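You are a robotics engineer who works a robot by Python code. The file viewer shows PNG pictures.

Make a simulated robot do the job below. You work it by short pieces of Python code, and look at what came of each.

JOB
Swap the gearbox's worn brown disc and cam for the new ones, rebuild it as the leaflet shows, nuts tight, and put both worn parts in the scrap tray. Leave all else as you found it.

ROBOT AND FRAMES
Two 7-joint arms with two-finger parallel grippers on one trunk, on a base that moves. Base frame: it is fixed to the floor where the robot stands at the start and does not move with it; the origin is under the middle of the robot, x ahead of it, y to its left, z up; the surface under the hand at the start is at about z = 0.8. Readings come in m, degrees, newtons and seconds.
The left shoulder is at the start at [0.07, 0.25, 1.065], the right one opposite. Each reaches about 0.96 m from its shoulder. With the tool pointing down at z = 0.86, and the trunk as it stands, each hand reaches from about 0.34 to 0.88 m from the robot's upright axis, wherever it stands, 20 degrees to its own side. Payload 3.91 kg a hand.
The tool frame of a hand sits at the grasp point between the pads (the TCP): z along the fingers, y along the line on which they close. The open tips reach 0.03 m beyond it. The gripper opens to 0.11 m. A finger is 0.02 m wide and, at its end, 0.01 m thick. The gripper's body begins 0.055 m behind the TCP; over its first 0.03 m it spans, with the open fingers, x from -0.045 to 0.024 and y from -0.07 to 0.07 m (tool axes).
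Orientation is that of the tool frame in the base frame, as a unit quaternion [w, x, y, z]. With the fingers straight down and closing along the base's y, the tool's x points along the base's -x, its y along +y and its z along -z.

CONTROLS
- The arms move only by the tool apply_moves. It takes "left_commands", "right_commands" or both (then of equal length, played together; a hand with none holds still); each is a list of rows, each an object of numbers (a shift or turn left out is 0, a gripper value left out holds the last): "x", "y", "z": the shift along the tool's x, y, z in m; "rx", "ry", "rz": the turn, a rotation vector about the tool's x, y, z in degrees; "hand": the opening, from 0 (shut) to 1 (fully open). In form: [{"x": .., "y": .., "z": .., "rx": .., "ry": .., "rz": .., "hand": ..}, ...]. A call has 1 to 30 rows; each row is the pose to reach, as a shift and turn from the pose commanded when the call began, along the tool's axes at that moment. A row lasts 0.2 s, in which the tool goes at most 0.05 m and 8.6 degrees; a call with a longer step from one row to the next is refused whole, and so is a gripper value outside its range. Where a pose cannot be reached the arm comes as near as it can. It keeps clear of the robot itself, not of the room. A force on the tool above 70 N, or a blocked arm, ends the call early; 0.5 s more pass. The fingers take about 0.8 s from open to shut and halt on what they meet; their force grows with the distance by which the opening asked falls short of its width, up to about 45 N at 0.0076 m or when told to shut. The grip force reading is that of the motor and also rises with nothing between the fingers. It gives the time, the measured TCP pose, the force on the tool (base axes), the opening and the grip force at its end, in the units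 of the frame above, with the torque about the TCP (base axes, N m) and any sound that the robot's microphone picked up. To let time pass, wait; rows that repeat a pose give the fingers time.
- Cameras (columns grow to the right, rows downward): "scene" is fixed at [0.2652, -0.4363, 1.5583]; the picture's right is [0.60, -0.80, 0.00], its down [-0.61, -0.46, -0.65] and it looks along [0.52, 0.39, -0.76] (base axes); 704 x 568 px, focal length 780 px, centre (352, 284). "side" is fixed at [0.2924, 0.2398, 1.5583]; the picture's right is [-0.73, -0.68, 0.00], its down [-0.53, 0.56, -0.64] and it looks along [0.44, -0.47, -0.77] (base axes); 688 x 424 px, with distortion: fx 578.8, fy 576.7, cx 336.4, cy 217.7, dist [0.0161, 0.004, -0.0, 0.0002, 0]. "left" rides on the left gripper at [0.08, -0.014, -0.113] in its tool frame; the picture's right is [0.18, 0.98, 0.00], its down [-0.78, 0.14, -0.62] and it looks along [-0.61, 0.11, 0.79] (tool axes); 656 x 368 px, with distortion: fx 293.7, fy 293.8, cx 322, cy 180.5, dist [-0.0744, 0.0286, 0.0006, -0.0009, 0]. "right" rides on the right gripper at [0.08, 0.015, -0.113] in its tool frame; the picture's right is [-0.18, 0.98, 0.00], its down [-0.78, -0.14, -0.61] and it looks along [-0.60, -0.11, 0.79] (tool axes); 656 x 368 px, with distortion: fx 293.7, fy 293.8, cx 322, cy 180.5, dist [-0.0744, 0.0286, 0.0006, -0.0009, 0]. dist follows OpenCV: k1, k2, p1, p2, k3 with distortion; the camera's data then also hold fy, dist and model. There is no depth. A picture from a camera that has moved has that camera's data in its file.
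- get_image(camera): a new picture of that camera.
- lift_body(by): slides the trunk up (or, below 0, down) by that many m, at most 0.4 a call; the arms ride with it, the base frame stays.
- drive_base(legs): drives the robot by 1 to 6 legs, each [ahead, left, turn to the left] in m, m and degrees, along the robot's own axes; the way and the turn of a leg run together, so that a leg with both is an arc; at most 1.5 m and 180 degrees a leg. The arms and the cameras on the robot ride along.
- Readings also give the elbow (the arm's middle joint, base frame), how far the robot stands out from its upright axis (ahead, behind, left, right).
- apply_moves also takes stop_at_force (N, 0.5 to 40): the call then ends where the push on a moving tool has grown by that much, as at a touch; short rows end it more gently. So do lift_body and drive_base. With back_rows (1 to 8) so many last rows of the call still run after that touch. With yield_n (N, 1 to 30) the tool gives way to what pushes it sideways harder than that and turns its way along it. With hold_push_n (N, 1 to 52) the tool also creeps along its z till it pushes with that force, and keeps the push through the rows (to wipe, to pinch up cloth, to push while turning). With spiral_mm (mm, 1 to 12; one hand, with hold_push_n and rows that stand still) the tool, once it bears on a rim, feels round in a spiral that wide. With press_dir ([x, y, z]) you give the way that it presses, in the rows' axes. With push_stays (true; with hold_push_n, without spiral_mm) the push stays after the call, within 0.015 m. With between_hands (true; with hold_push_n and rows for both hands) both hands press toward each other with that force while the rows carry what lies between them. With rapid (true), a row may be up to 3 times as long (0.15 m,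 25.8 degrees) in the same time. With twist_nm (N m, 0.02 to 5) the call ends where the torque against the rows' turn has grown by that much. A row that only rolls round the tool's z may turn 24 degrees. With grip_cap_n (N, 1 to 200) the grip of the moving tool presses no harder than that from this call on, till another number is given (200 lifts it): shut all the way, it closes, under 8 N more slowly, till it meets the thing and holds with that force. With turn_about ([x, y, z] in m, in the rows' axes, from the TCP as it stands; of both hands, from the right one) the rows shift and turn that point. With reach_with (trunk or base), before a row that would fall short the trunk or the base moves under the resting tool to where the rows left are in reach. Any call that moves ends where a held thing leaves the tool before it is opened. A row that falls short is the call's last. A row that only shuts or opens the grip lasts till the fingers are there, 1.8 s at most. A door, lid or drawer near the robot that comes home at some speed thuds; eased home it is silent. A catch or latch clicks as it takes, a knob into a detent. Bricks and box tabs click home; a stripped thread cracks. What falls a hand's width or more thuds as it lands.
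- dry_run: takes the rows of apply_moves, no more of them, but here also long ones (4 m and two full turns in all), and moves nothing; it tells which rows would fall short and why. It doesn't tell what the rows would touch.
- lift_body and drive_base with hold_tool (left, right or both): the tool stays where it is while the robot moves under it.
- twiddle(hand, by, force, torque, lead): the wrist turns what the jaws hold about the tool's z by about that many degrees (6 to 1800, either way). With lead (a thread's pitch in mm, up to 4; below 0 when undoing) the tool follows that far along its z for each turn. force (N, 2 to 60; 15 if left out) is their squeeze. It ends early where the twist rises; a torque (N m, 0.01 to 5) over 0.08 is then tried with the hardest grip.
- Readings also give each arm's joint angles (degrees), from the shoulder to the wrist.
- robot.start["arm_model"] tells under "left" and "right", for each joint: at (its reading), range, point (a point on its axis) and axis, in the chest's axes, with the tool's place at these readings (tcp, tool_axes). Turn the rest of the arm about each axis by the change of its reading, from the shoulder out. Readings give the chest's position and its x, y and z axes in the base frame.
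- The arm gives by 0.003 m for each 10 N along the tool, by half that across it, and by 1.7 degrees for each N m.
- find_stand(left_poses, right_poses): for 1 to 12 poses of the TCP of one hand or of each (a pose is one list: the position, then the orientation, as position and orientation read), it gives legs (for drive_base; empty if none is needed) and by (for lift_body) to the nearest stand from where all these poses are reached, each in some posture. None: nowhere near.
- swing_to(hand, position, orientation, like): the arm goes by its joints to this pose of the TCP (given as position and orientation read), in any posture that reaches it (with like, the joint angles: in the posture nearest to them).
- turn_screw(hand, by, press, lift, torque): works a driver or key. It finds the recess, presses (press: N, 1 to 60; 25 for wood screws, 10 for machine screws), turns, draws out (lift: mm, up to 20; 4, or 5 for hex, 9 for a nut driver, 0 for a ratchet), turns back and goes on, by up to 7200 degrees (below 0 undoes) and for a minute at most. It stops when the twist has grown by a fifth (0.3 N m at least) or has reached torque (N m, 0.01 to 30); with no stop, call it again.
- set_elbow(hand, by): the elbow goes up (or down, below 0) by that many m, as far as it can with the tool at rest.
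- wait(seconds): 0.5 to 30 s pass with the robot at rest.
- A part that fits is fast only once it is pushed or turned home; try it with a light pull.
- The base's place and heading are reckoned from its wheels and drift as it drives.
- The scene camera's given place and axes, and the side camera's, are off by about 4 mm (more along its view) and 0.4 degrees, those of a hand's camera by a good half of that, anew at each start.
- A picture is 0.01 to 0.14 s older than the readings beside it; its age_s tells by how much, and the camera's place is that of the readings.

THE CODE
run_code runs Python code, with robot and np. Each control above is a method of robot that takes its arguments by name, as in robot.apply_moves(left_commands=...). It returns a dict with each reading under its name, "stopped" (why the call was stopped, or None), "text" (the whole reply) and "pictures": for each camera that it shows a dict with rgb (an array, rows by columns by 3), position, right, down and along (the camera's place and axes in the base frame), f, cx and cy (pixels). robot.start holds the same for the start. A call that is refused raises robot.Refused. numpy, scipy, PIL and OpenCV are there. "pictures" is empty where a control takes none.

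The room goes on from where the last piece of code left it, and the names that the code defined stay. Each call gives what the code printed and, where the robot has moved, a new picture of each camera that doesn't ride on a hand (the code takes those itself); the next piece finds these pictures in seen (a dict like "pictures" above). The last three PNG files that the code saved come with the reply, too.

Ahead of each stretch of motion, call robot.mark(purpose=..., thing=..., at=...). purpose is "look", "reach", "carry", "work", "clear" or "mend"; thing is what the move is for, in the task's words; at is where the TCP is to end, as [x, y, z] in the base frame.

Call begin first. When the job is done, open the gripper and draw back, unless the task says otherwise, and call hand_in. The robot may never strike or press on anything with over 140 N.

Request:
begin()

```text
The code runs in /workdir/runs/start0.
t: 0.0
left_position: [0.4196, 0.0532, 1.0387]
left_orientation: [0.0, 0.0, 1.0, 0.001]
left_force: [-0.7, 0.4, 0.1]
left_ft_torque: [0.0, 0.02, -0.01]
left_opening: 0.1099
left_grip_force: 0.0
left_joint angles: [89.2, 22.6, -61.5, 118.2, 103.4, -115.0, 98.4]
left_elbow: [0.4455, 0.386, 1.0712]
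right_position: [0.427, -0.3899, 0.9469]
right_orientation: [0.0, 0.001, 1.0, 0.001]
right_force: [-0.7, -0.3, 0.5]
right_ft_torque: [-0.02, -0.02, -0.02]
right_opening: 0.11
right_grip_force: 0.1
right_joint angles: [49.4, 72.0, -30.3, 125.9, -87.8, 113.2, -131.9]
right_elbow: [0.183, -0.6268, 0.9918]
trunk travel left (down, up): [-0.5, 0.44]
robot x, y, heading: [0.0012, -0.0002, 0.0]
stands out: [0.517, 0.29, 0.464, 0.712]
chest position: [0.0047, -0.0015, 1.0648]
chest axes: [[1.0, 0.0, -0.0033], [0.0, 1.0, 0.0013], [0.0033, -0.0013, 1.0]]
at 0 s; pictures: scene, side
```

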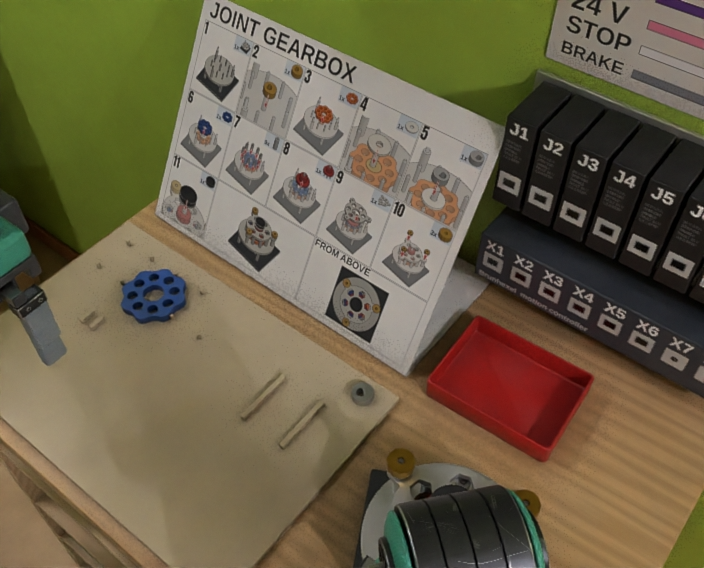

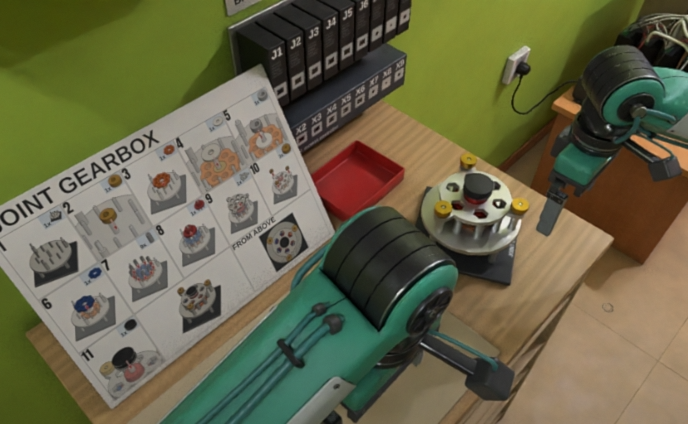

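```python
import cv2, numpy as np
from PIL import Image
print(robot.start.keys())
for k,v in robot.start.items():
    if k not in('pictures',): print(k, v)
P={}
for c in ['scene','side','left','right']:
    r=robot.get_image(camera=c)
    print(r.keys())
    p=r['pictures'][c]; P[c]=p
    print(c,{k:v for k,v in p.items() if k!='rgb'})
def save(rgb,name,box=None,s=1):
    a=rgb
    if box: a=a[box[1]:box[3],box[0]:box[2]]
    if s!=1: a=cv2.resize(a,None,fx=s,fy=s,interpolation=cv2.INTER_CUBIC)
    Image.fromarray(a).save(name)
save(P['scene']['rgb'],'a.png',(150,0,510,380),3.5)
save(P['left']['rgb'],'b.png',None,2)
save(P['right']['rgb'],'c.png',None,2)
```

```text
dict_keys(['stopped', 'text', 't', 'left_position', 'left_orientation', 'left_force', 'left_ft_torque', 'left_opening', 'left_grip_force', 'left_joint angles', 'left_elbow', 'right_position', 'right_orientation', 'right_force', 'right_ft_torque', 'right_opening', 'right_grip_force', 'right_joint angles', 'right_elbow', 'trunk travel left (down, up)', 'robot x, y, heading', 'stands out', 'chest position', 'chest axes', 'pictures', 'arm_model'])
stopped None
text t: 0.0
left_position: [0.4196, 0.0532, 1.0387]
left_orientation: [0.0, 0.0, 1.0, 0.001]
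left_force: [-0.7, 0.4, 0.1]
left_ft_torque: [0.0, 0.02, -0.01]
left_opening: 0.1099
left_grip_force: 0.0
left_joint angles: [89.2, 22.6, -61.5, 118.2, 103.4, -115.0, 98.4]
left_elbow: [0.4455, 0.386, 1.0712]
right_position: [0.427, -0.3899, 0.9469]
right_orientation: [0.0, 0.001, 1.0, 0.001]
right_force: [-0.7, -0.3, 0.5]
right_ft_torque: [-0.02, -0.02, -0.02]
right_opening: 0.11
right_grip_force: 0.1
right_joint angles: [49.4, 72.0, -30.3, 125.9, -87.8, 113.2, -131.9]
right_elbow: [0.183, -0.6268, 0.9918]
trunk travel left (down, up): [-0.5, 0.44]
robot x, y, heading: [0.0012, -0.0002, 0.0]
stands out: [0.517, 0.29, 0.464, 0.712]
chest position: [0.0047, -0.0015, 1.0648]
chest axes: [[1.0, 0.0, -0.0033], [0.0, 1.0, 0.0013], [0.0033, -0.0013, 1.0]]
t 0.0
left_position [0.4196, 0.0532, 1.0387]
left_orientation [0.0, 0.0, 1.0, 0.001]
left_force [-0.7, 0.4, 0.1]
left_ft_torque [0.0, 0.02, -0.01]
left_opening 0.1099
left_grip_force 0.0
left_joint angles [89.2, 22.6, -61.5, 118.2, 103.4, -115.0, 98.4]
left_elbow [0.4455, 0.386, 1.0712]
right_position [0.427, -0.3899, 0.9469]
right_orientation [0.0, 0.001, 1.0, 0.001]
right_force [-0.7, -0.3, 0.5]
right_ft_torque [-0.02, -0.02, -0.02]
right_opening 0.11
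right_grip_force 0.1
right_joint angles [49.4, 72.0, -30.3, 125.9, -87.8, 113.2, -131.9]
right_elbow [0.183, -0.6268, 0.9918]
trunk travel left (down, up) [-0.5, 0.44]
robot x, y, heading [0.0012, -0.0002, 0.0]
stands out [0.517, 0.29, 0.464, 0.712]
chest position [0.0047, -0.0015, 1.0648]
chest axes [[1.0, 0.0, -0.0033], [0.0, 1.0, 0.0013], [0.0033, -0.0013, 1.0]]
arm_model {'left': {'at': [89.24, 22.6, -61.46, 118.17, 103.43, -115.03, 98.36], 'range': [[-66.0, 170.0], [-23.0, 147.0], [-147.0, 147.0], [2.0, 144.0], [-164.0, 164.0], [-115.0, 115.0], [-172.0, 172.0]], 'point': [[0.0665, 0.1757, 0.0003], [0.0665, 0.2513, 0.0002], [0.1773, 0.2974, -0.0009], [0.4426, 0.3888, 0.0059], [0.4462, 0.2819, 0.0604], [0.4125, 0.0565, 0.167], [0.4128, 0.0564, 0.112]], 'axis': [[0.0, -1.0, 0.0013], [0.01, 0.0012, 0.9999], [-0.9232, -0.3843, 0.0097], [0.1748, -0.4422, -0.8797], [0.1341, 0.8958, -0.4237], [-0.9894, 0.1454, -0.0057], [-0.0055, 0.0015, 1.0]], 'slides': [False, False, False, False, False, False, False], 'tcp': [0.4136, 0.0562, -0.023], 'tool_axes': [[-1.0, 0.0001, -0.0055], [0.0001, 1.0, -0.0015], [0.0055, -0.0015, -1.0]]}, 'right': {'at': [49.4, 72.02, -30.34, 125.89, -87.75, 113.21, -131.93], 'range': [[-66.0, 170.0], [-23.0, 147.0], [-147.0, 147.0], [2.0, 144.0], [-164.0, 164.0], [-115.0, 115.0], [-172.0, 172.0]], 'point': [[0.0665, -0.1731, 0.0008], [0.0665, -0.2487, 0.0009], [0.0947, -0.3628, -0.023], [0.179, -0.6261, -0.0718], [0.2661, -0.5586, -0.024], [0.4201, -0.3864, 0.0757], [0.4204, -0.3865, 0.0207]], 'axis': [[0.0, -1.0, 0.0013], [-0.6483, -0.0009, -0.7614], [0.2351, -0.9514, -0.199], [-0.2976, -0.2653, 0.9171], [0.6118, 0.6844, 0.3965], [-0.744, 0.6682, -0.0053], [0.0058, -0.0015, -1.0]], 'slides': [False, False, False, False, False, False, False], 'tcp': [0.4212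, -0.3867, -0.1143], 'tool_axes': [[-1.0, 0.0, -0.0058], [0.0, 1.0, -0.0015], [0.0058, -0.0015, -1.0]]}}
dict_keys(['stopped', 'text', 'taken', 'pictures'])
scene {'position': array([ 0.2652, -0.4363,  1.5583]), 'right': array([ 0.597 , -0.8022,  0.    ]), 'down': array([-0.6128, -0.456 , -0.6454]), 'along': array([ 0.5178,  0.3853, -0.7638]), 'f': 780.3, 'cx': 352.0, 'cy': 284.0, 'age_s': 0.027}
dict_keys(['stopped', 'text', 'taken', 'pictures'])
side {'position': array([0.2924, 0.2398, 1.5583]), 'right': array([-0.7287, -0.6848,  0.    ]), 'down': array([-0.5262,  0.56  , -0.6399]), 'along': array([ 0.4382, -0.4663, -0.7684]), 'f': 578.8, 'cx': 336.4, 'cy': 217.7, 'fy': 576.7, 'dist': array([ 0.0161,  0.004 , -0.    ,  0.0002,  0.    ]), 'model': 'radial', 'age_s': 0.023}
dict_keys(['stopped', 'text', 'taken', 'pictures'])
left {'position': array([0.3419, 0.0398, 1.1507]), 'right': array([-1.774e-01,  9.841e-01,  9.000e-04]), 'down': array([0.7757, 0.1393, 0.6155]), 'along': array([ 0.6056,  0.1099, -0.788 ]), 'f': 293.7, 'cx': 322.0, 'cy': 180.5, 'fy': 293.8, 'dist': array([-0.0744,  0.0286,  0.0006, -0.0009,  0.    ]), 'model': 'radial', 'age_s': 0.028}
dict_keys(['stopped', 'text', 'taken', 'pictures'])
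right {'position': array([ 0.3464, -0.3769,  1.0599]), 'right': array([0.1778, 0.9841, 0.0017]), 'down': array([ 0.7758, -0.1412,  0.6149]), 'along': array([ 0.6054, -0.108 , -0.7885]), 'f': 293.7, 'cx': 322.0, 'cy': 180.5, 'fy': 293.8, 'dist': array([-0.0744,  0.0286,  0.0006, -0.0009,  0.    ]), 'model': 'radial', 'age_s': 0.049}
at 0 s; pictures: a.png, b.png, c.png
```

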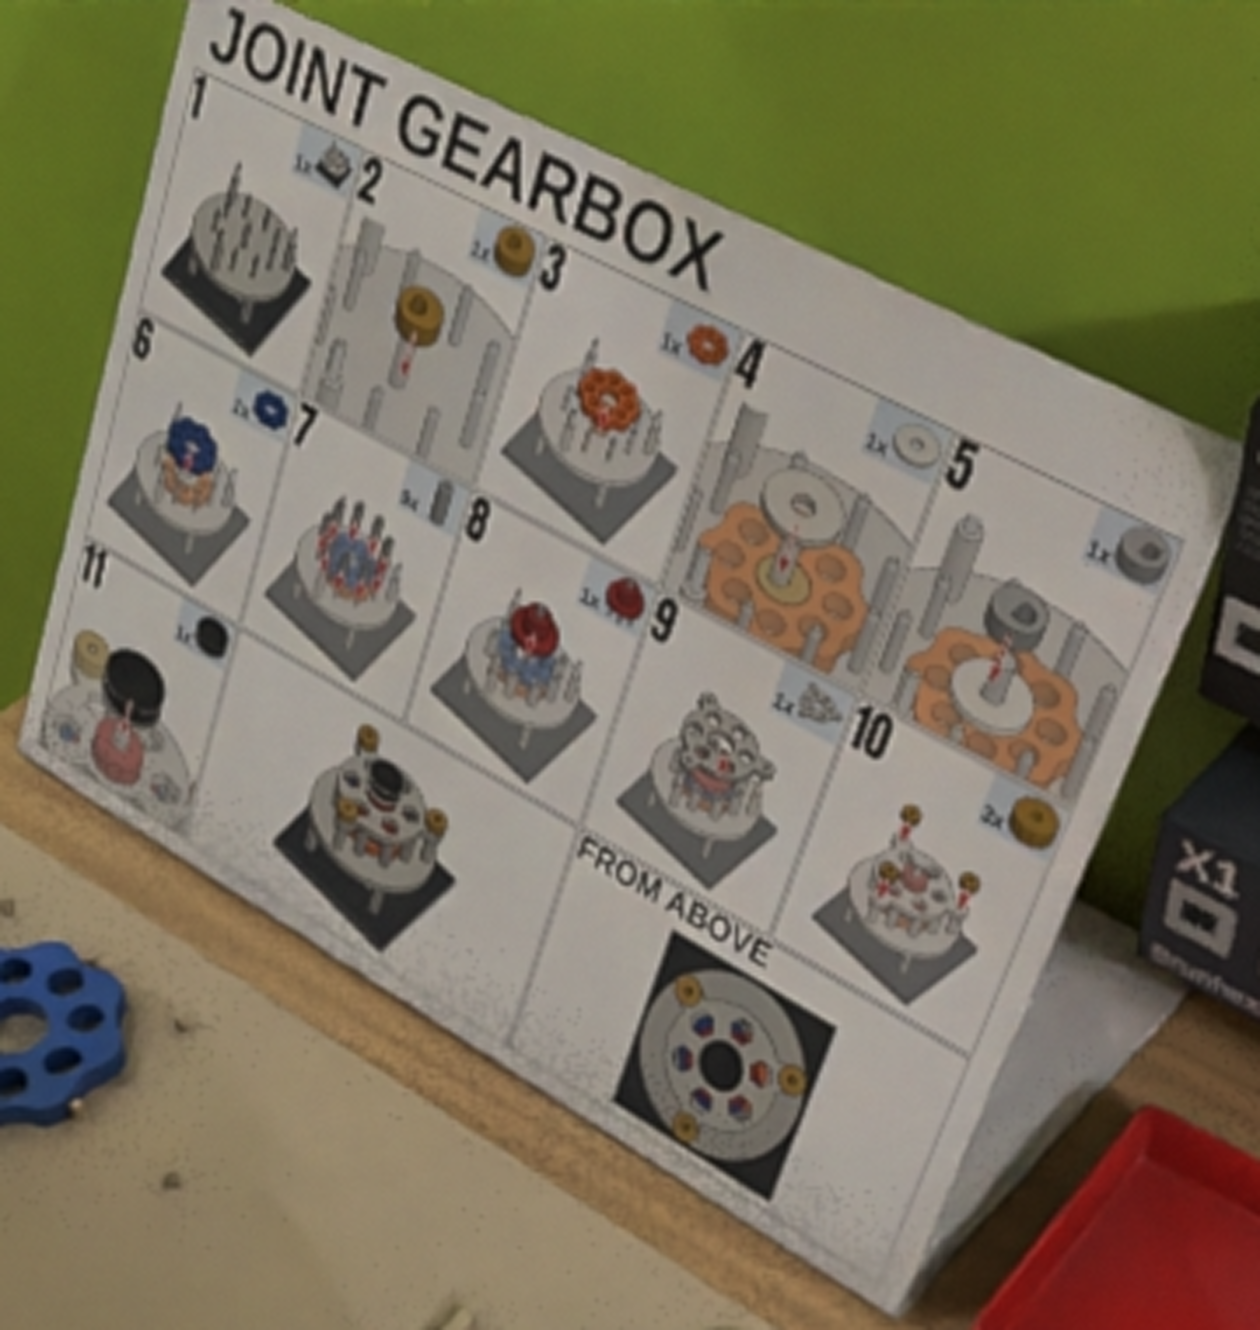

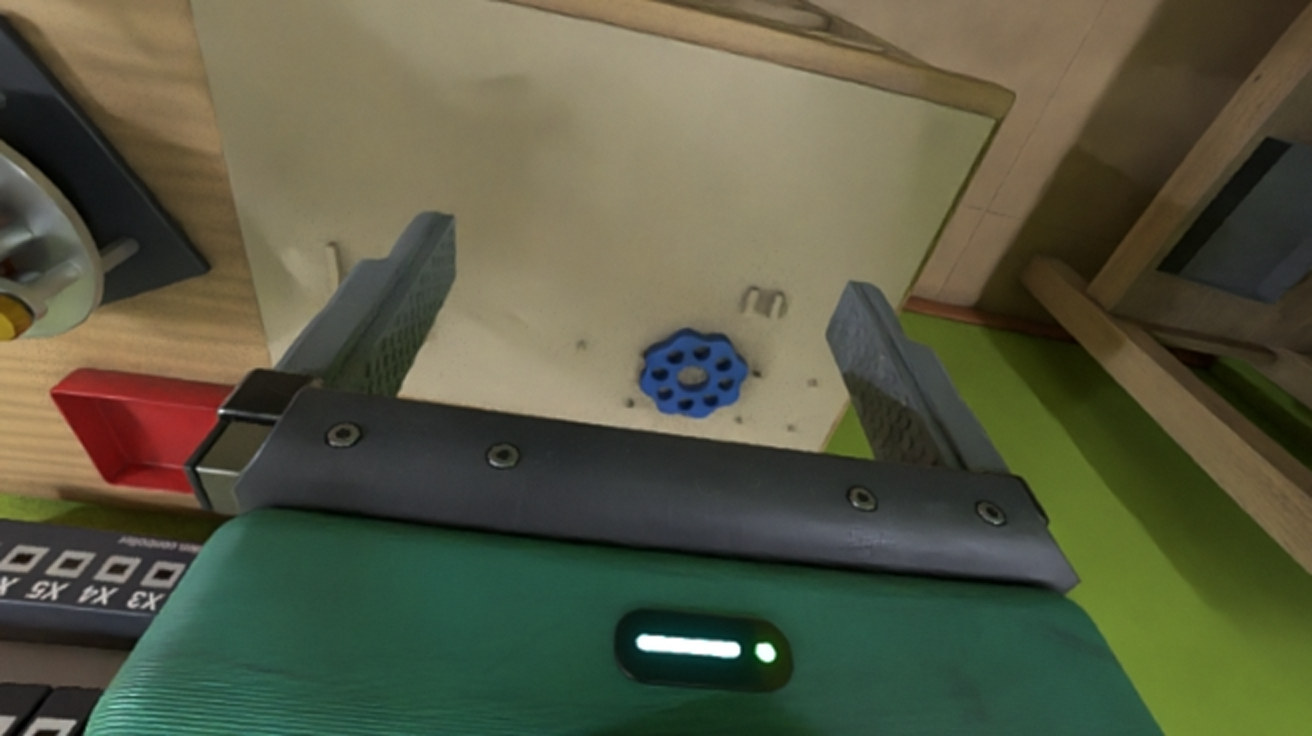

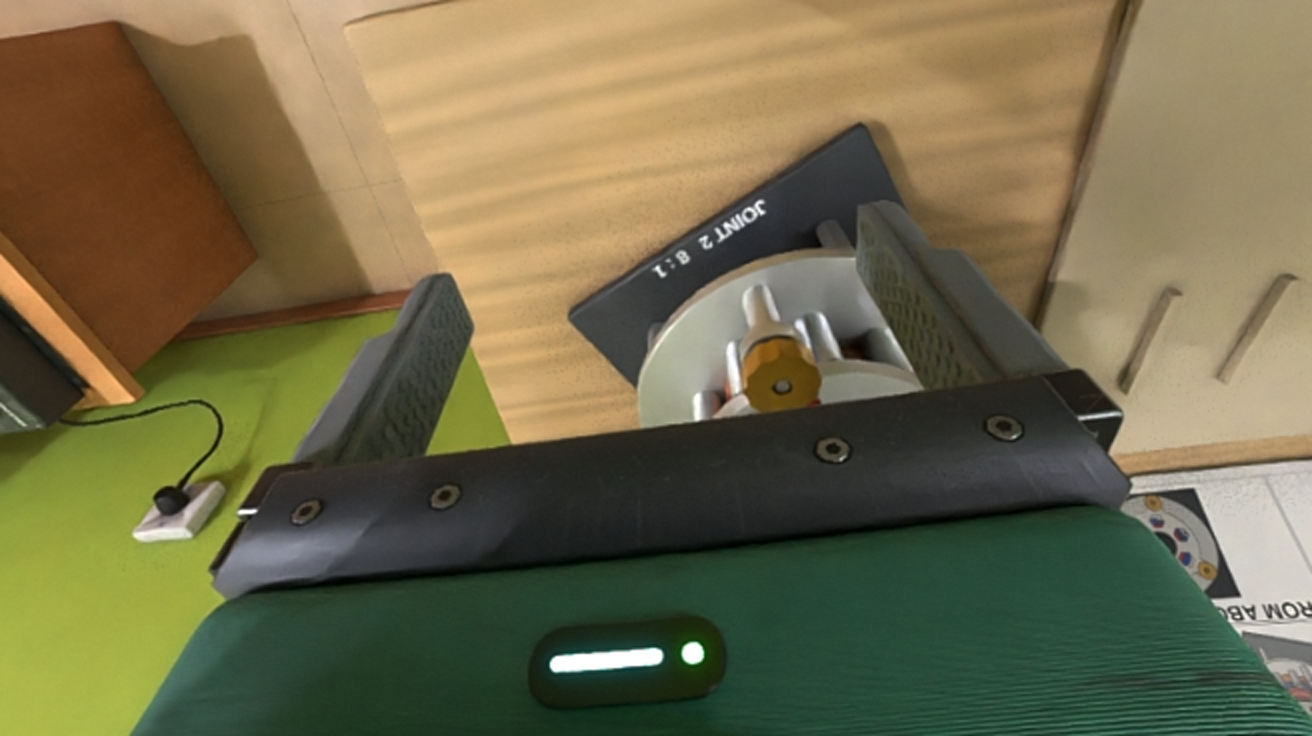

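```python
def grab(c,n=1):
    acc=None
    for i in range(n):
        p=robot.get_image(camera=c)['pictures'][c]
        a=p['rgb'].astype(np.float32)
        acc=a if acc is None else acc+a
    p=dict(p); p['rgb']=np.clip(acc/n+0.5,0,255).astype(np.uint8)
    return p
S0=grab('scene',6); D0=grab('side',6)
print(np.abs(S0['rgb'].astype(float)-P['scene']['rgb']).mean())
def rect(rgb,quad,W,H):
    M=cv2.getPerspectiveTransform(np.float32(quad),np.float32([[0,0],[W,0],[W,H],[0,H]]))
    return cv2.warpPerspective(rgb,M,(W,H),flags=cv2.INTER_CUBIC)
Image.fromarray(rect(S0['rgb'],[[208,-7],[504,126],[407,376],[155,214]],1600,1200)).save('a.png')
save(D0['rgb'],'b.png',(400,130,560,300),7)
save(S0['rgb'],'c.png',(40,220,420,480),4)
```

```text
0.9488861435659411
at 0 s; pictures: a.png, b.png, c.png
```

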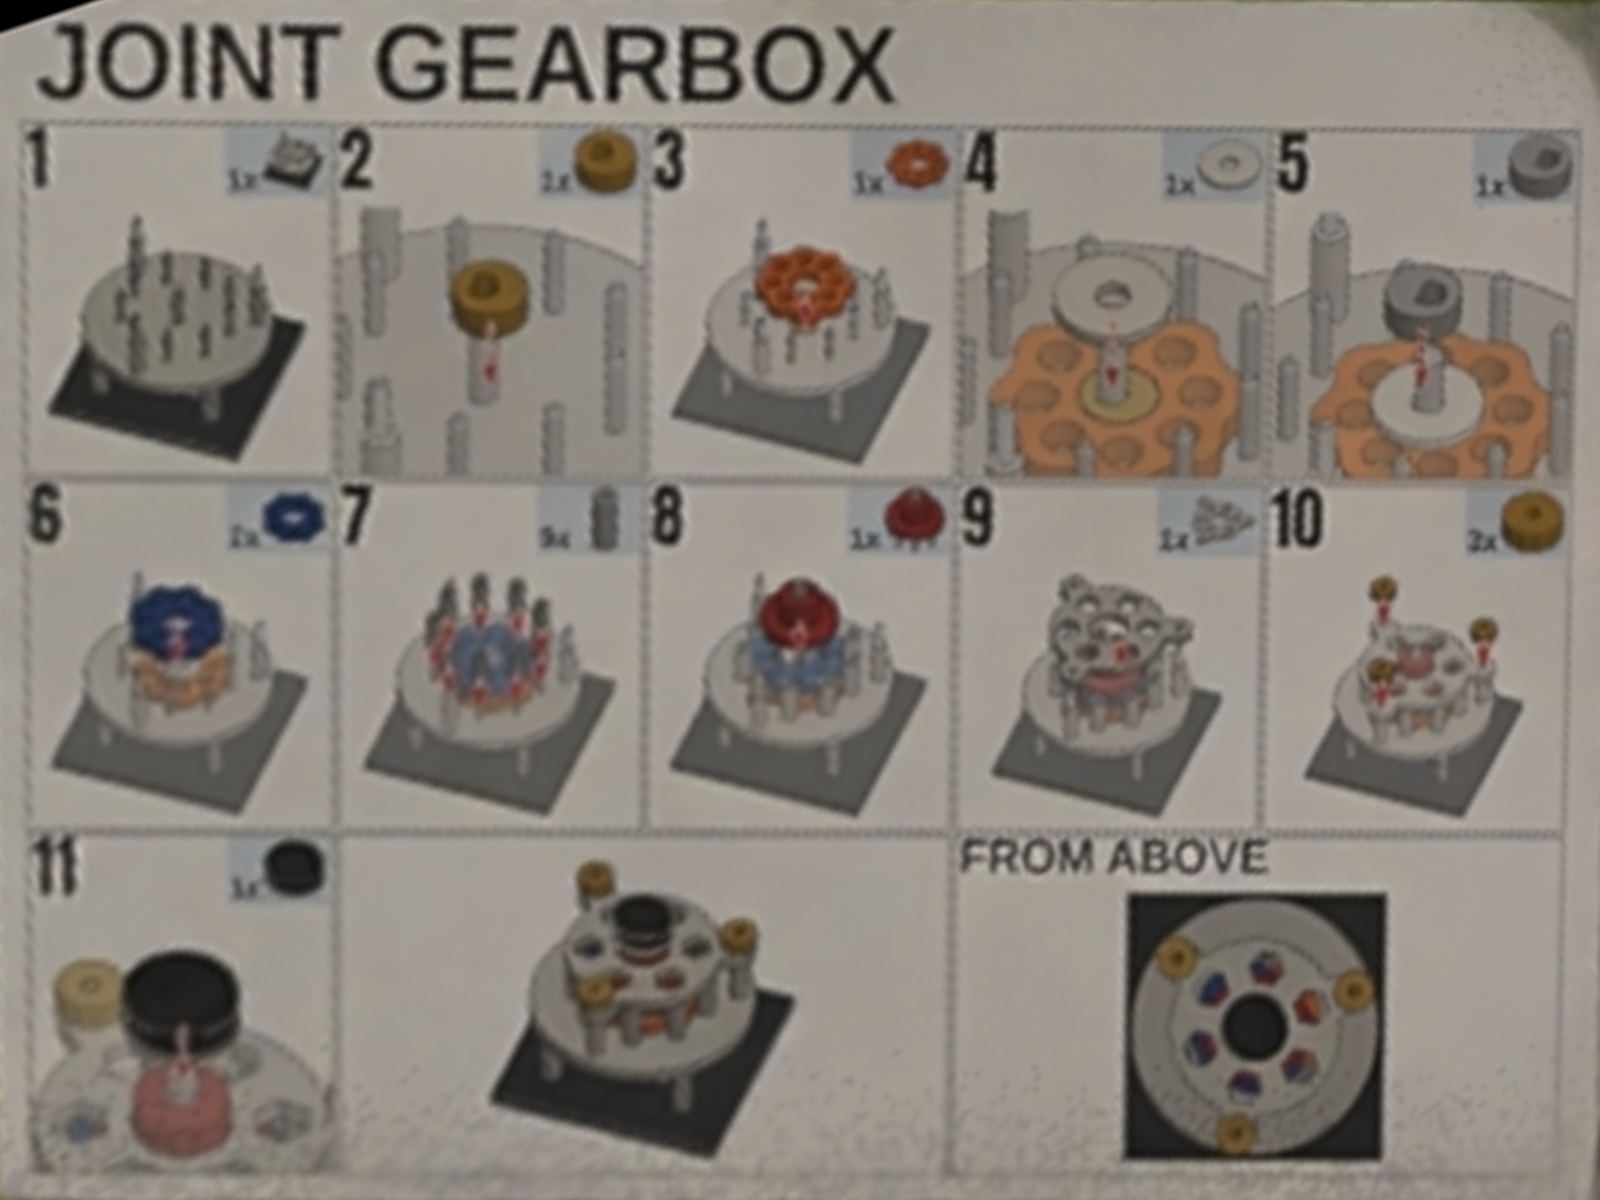

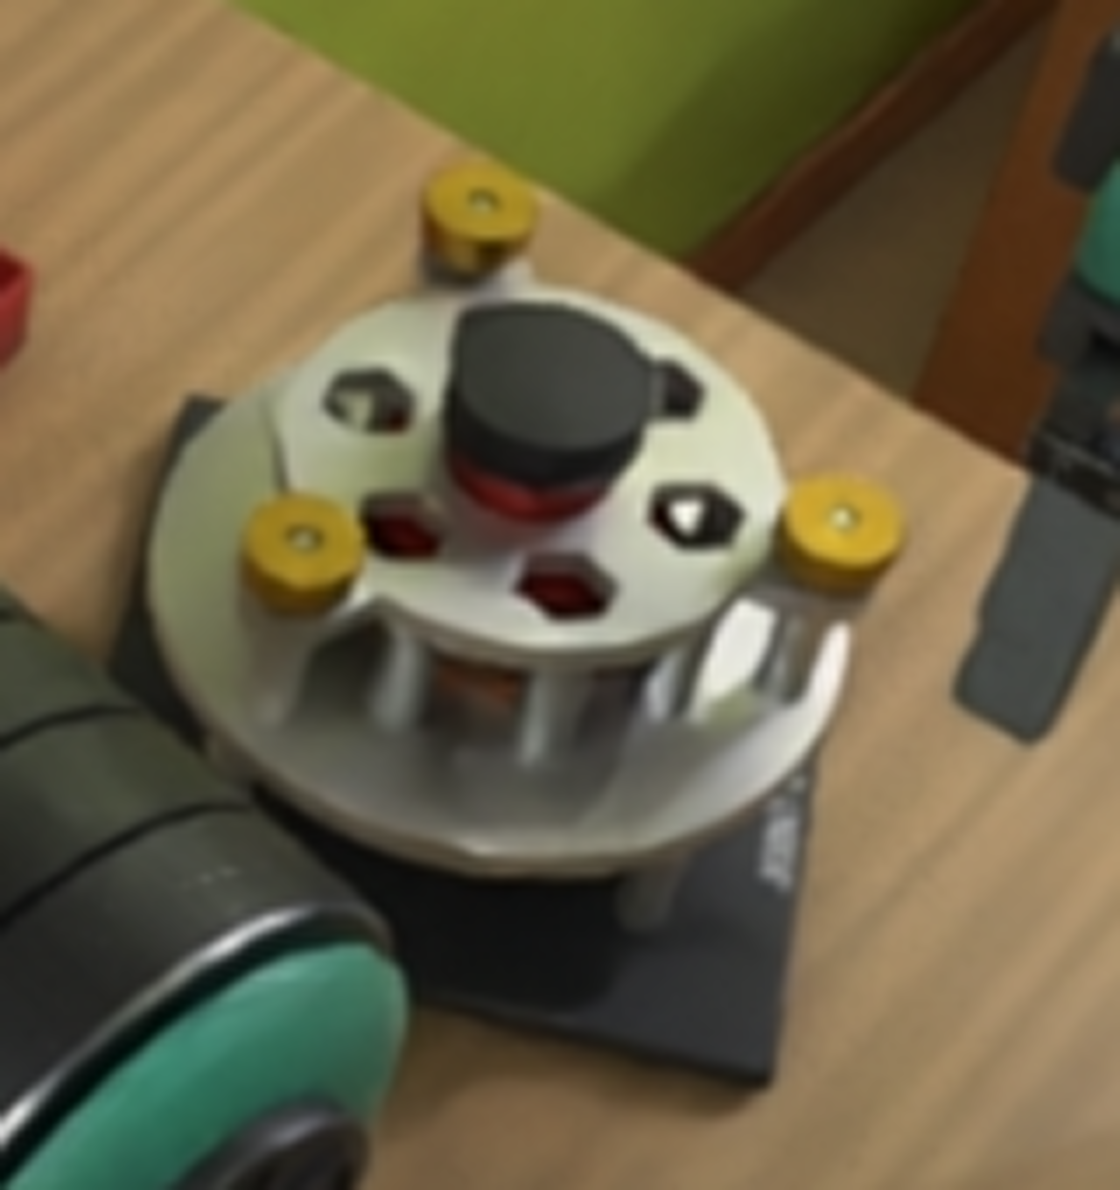

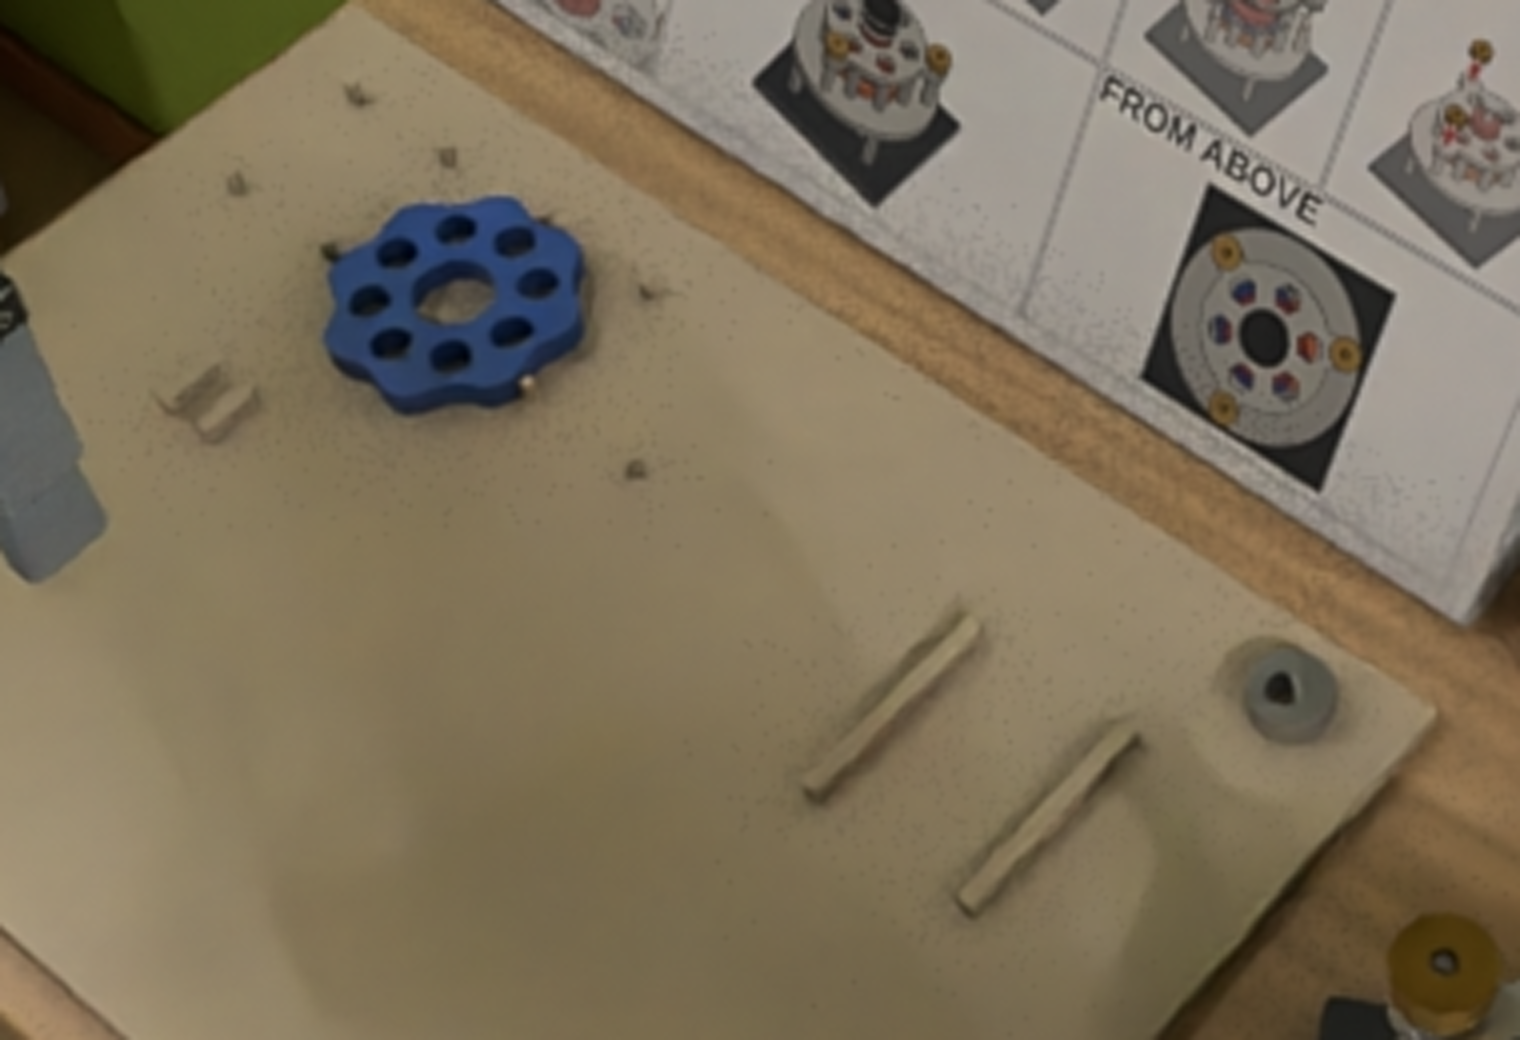

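```python
from scipy.spatial.transform import Rotation as Rot
from scipy.optimize import least_squares
np.set_printoptions(precision=4,suppress=True,linewidth=150)
def Kd(p):
    K=np.array([[p['f'],0,p['cx']],[0,p.get('fy',p['f']),p['cy']],[0,0,1.]])
    return K,np.array(p.get('dist',np.zeros(5)),float)
def Rc(p):
    R=np.array([p['right'],p['down'],p['along']],float).T
    U,s,Vt=np.linalg.svd(R); return U@Vt
def ray(p,uv):
    K,d=Kd(p)
    n=cv2.undistortPointsIter(np.array([[uv]],float),K,d,None,None,(3,50,1e-9))[0,0]
    v=Rc(p)@np.array([n[0],n[1],1]); return v/np.linalg.norm(v)
def onz(p,uv,z):
    v=ray(p,uv); o=np.array(p['position']); return o+v*(z-o[2])/v[2]
def proj(p,X):
    X=np.atleast_2d(np.array(X,float)); K,d=Kd(p)
    Xc=(X-np.array(p['position']))@Rc(p)
    x=Xc[:,0]/Xc[:,2]; y=Xc[:,1]/Xc[:,2]; r2=x*x+y*y
    k=1+d[0]*r2+d[1]*r2*r2+d[4]*r2**3
    xd=x*k+2*d[2]*x*y+d[3]*(r2+2*x*x); yd=y*k+d[2]*(r2+2*y*y)+2*d[3]*x*y
    return np.c_[K[0,0]*xd+K[0,2],K[1,1]*yd+K[1,2]]
def tri(obs):
    A=np.zeros((3,3));b=np.zeros(3)
    for p,uv in obs:
        v=ray(p,uv);M=np.eye(3)-np.outer(v,v);A+=M;b+=M@np.array(p['position'])
    X=np.linalg.solve(A,b)
    return X,[np.round(proj(p,X)[0]-uv,1) for p,uv in obs]
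def zz(u,v,box,s): return (box[0]+(u+.5)/s-.5, box[1]+(v+.5)/s-.5)
def ortho(p,c,z,half,res=0.0002):
    # top view: picture up = +x, picture left = +y
    n=int(2*half/res); g=(np.arange(n)-n/2+.5)*res
    X=np.stack([np.repeat(c[0]-g,n),np.tile(c[1]-g,n),np.full(n*n,z)],1)
    uv=proj(p,X).reshape(n,n,2).astype(np.float32)
    return cv2.remap(p['rgb'],uv[...,0],uv[...,1],cv2.INTER_CUBIC)
R0=grab('right',4); L0=grab('left',4)
b=(400,130)
nA=zz(481,203,b,7); nB=zz(303,540,b,7); nC=zz(845,517,b,7)
print('nutB',tri([(D0,nB),(S0,zz(1444,962,(40,220),4))]))
print('nutC',tri([(D0,nC),(R0,zz(783,386,(0,0),2))]))
print('nutA',tri([(D0,nA),(S0,(528,503))]))
print('disc',tri([(S0,zz(455,291,(40,220),4)),(L0,zz(694,374,(0,0),2))]))
print('plate corner',tri([(D0,zz(772,1075,b,7)),(R0,zz(862,124,(0,0),2))]))
print('rail end',tri([(S0,zz(968,900,(40,220),4)),(R0,zz(1174,290,(0,0),2))]))
print('rail end',tri([(S0,zz(815,785,(40,220),4)),(R0,zz(1290,276,(0,0),2))]))
print('mat corner',tri([(S0,zz(357,2,(40,220),4)),(D0,(150,400))]))
save(R0['rgb'],'a.png',(270,50,490,230),6)
save(L0['rgb'],'b.png',(270,120,440,240),8)
save(S0['rgb'],'c.png',(330,360,560,568),5)
```

```text
nutB (array([ 0.5594, -0.2722,  0.916 ]), [array([-0., -0.]), array([-0. ,  0.1])])
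nutC (array([ 0.4788, -0.3548,  0.9144]), [array([0.4, 1.4]), array([-0.9,  3.1])])
nutA (array([ 0.5925, -0.3842,  0.9132]), [array([-0.2, -0.3]), array([-0.4,  0.6])])
disc (array([0.6101, 0.1269, 0.8125]), [array([-0.2,  2.3]), array([0.6, 1.8])])
plate corner (array([ 0.4329, -0.2997,  0.8107]), [array([1. , 1.2]), array([-0.2,  2.8])])
rail end (array([ 0.5478, -0.1289,  0.8035]), [array([-1.8,  0.6]), array([-1.6,  1.6])])
rail end (array([ 0.5489, -0.0728,  0.8048]), [array([-2. ,  0.9]), array([-2.1,  2. ])])
mat corner (array([0.6479, 0.1905, 0.8752]), [array([ 0.4, -0.6]), array([0.5, 0.6])])
at 0 s; pictures: a.png, b.png, c.png
```

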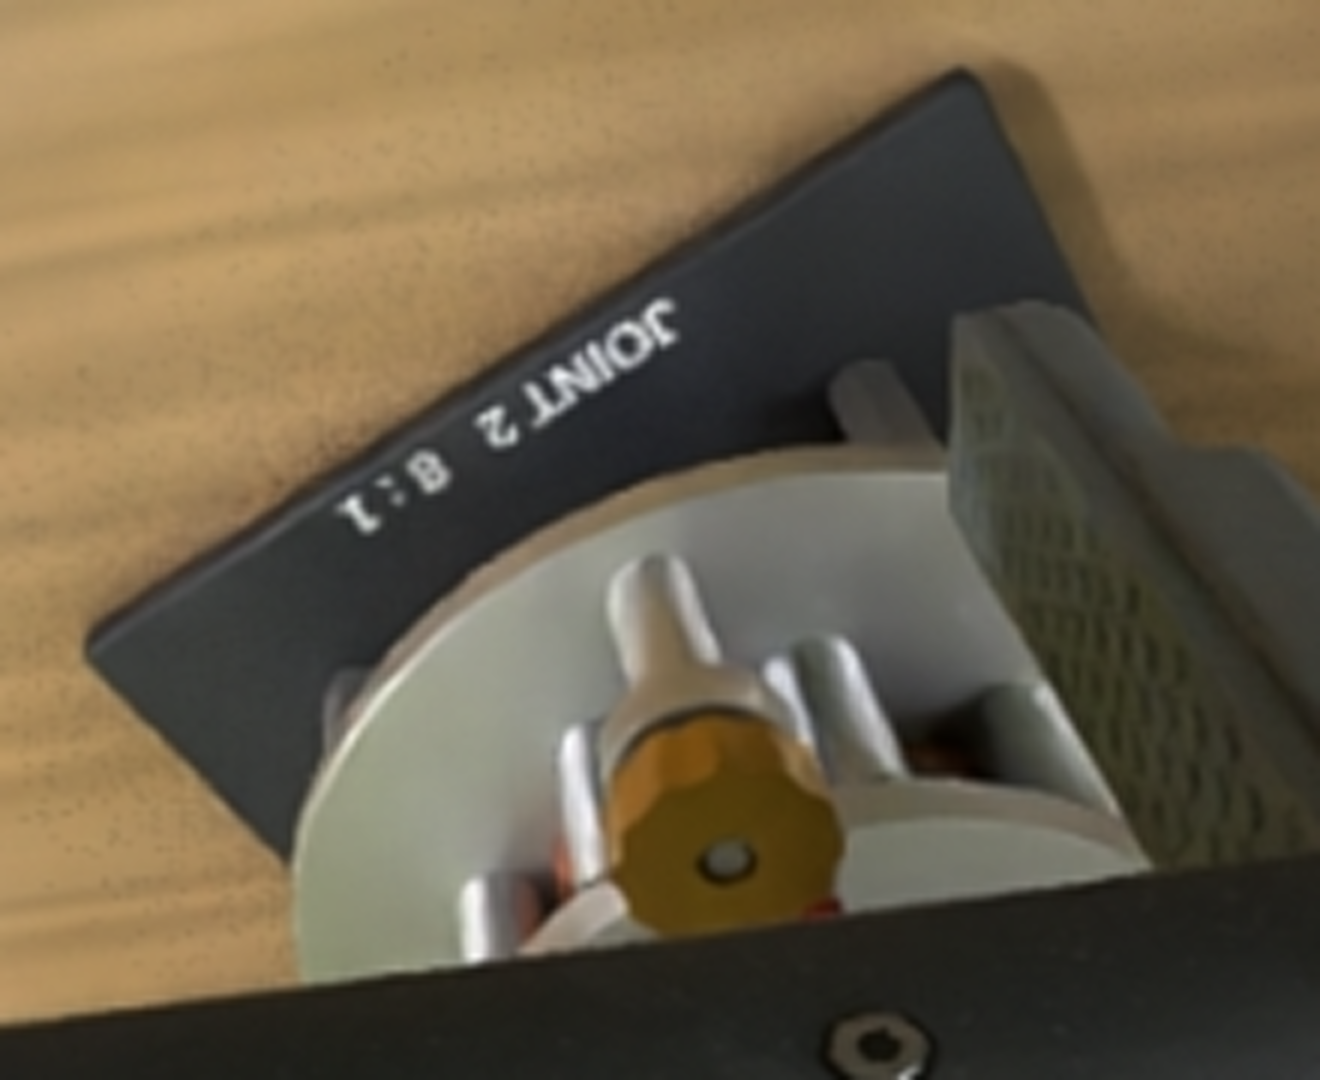

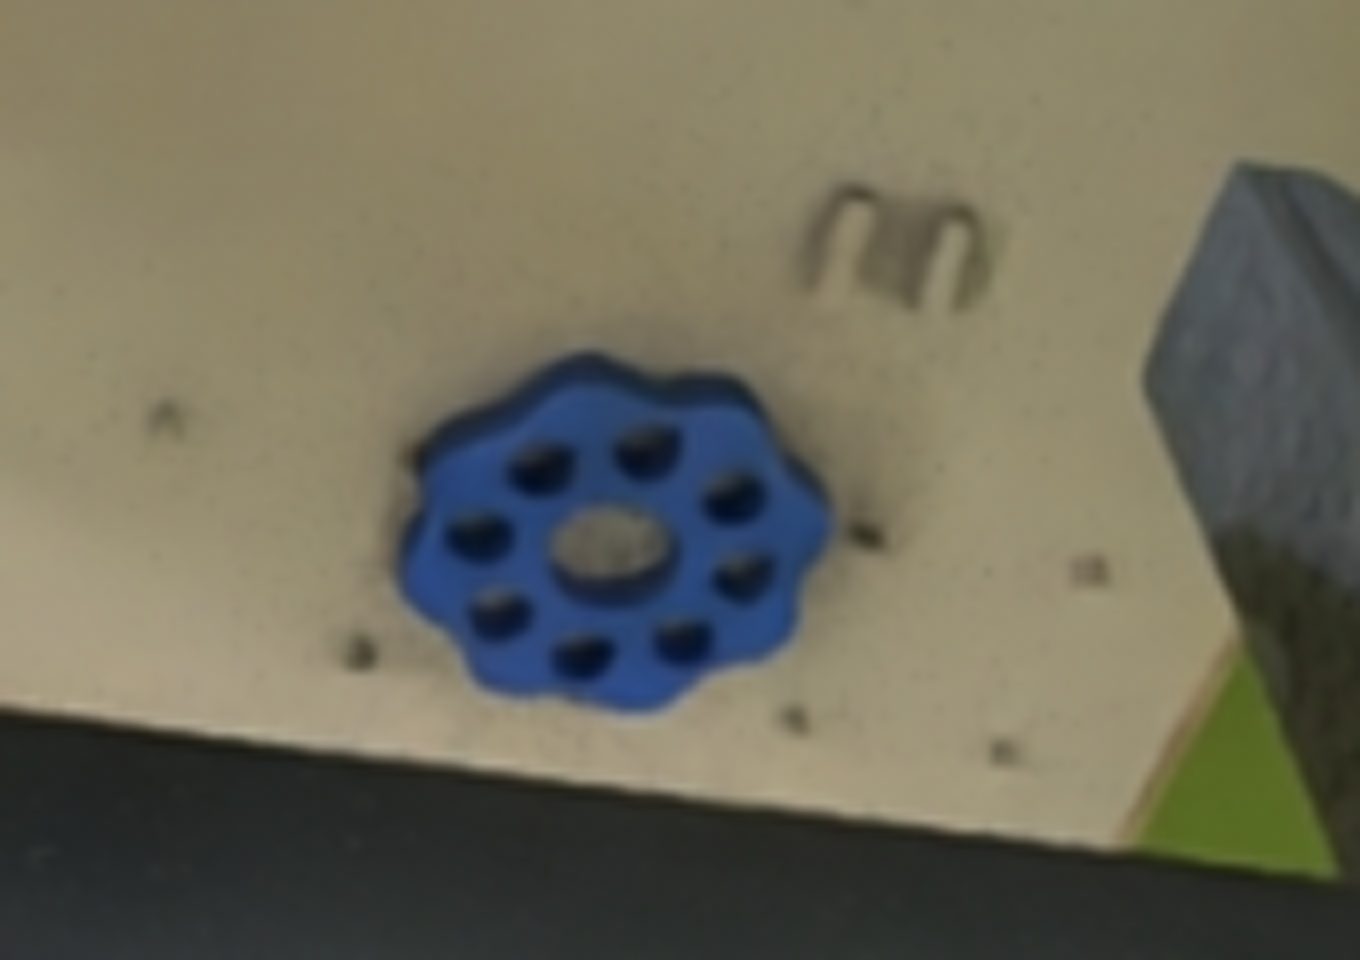

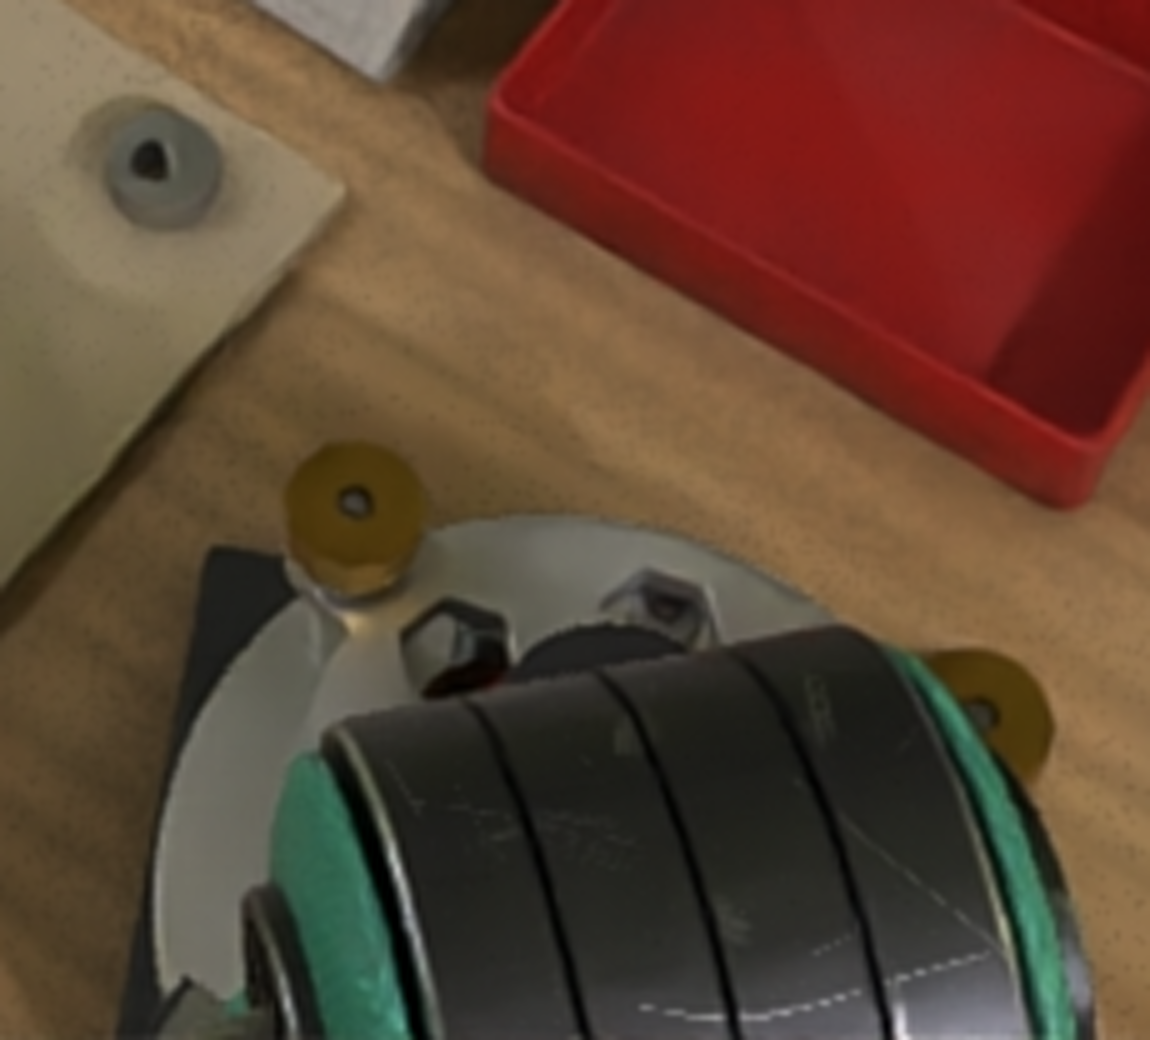

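```python
def grid(img,c,half,res,step=0.02):
    img=img.copy(); n=img.shape[0]
    for x in np.arange(np.ceil((c[0]-half)/step)*step,c[0]+half,step):
        r=int(round((c[0]-x)/res+n/2-.5)); cv2.line(img,(0,r),(12,r),(255,255,0),1); cv2.putText(img,'%.3f'%x,(14,r+4),0,0.4,(255,255,0),1)
    for y in np.arange(np.ceil((c[1]-half)/step)*step,c[1]+half,step):
        q=int(round((c[1]-y)/res+n/2-.5)); cv2.line(img,(q,0),(q,12),(255,255,0),1); cv2.putText(img,'%.3f'%y,(q-20,24),0,0.4,(255,255,0),1)
    return img
def osave(p,name,c,z,half,res=0.0002,step=0.02):
    Image.fromarray(grid(ortho(p,c,z,half,res),c,half,res,step)).save(name)
osave(S0,'a.png',(0.58,-0.08),0.803,0.4,0.0006,0.05)
osave(L0,'b.png',(0.55,0.02),0.803,0.3,0.0005,0.05)
osave(D0,'c.png',(0.543,-0.337),0.915,0.12,0.0002)
```

```text
at 0 s; pictures: a.png, b.png, c.png
```

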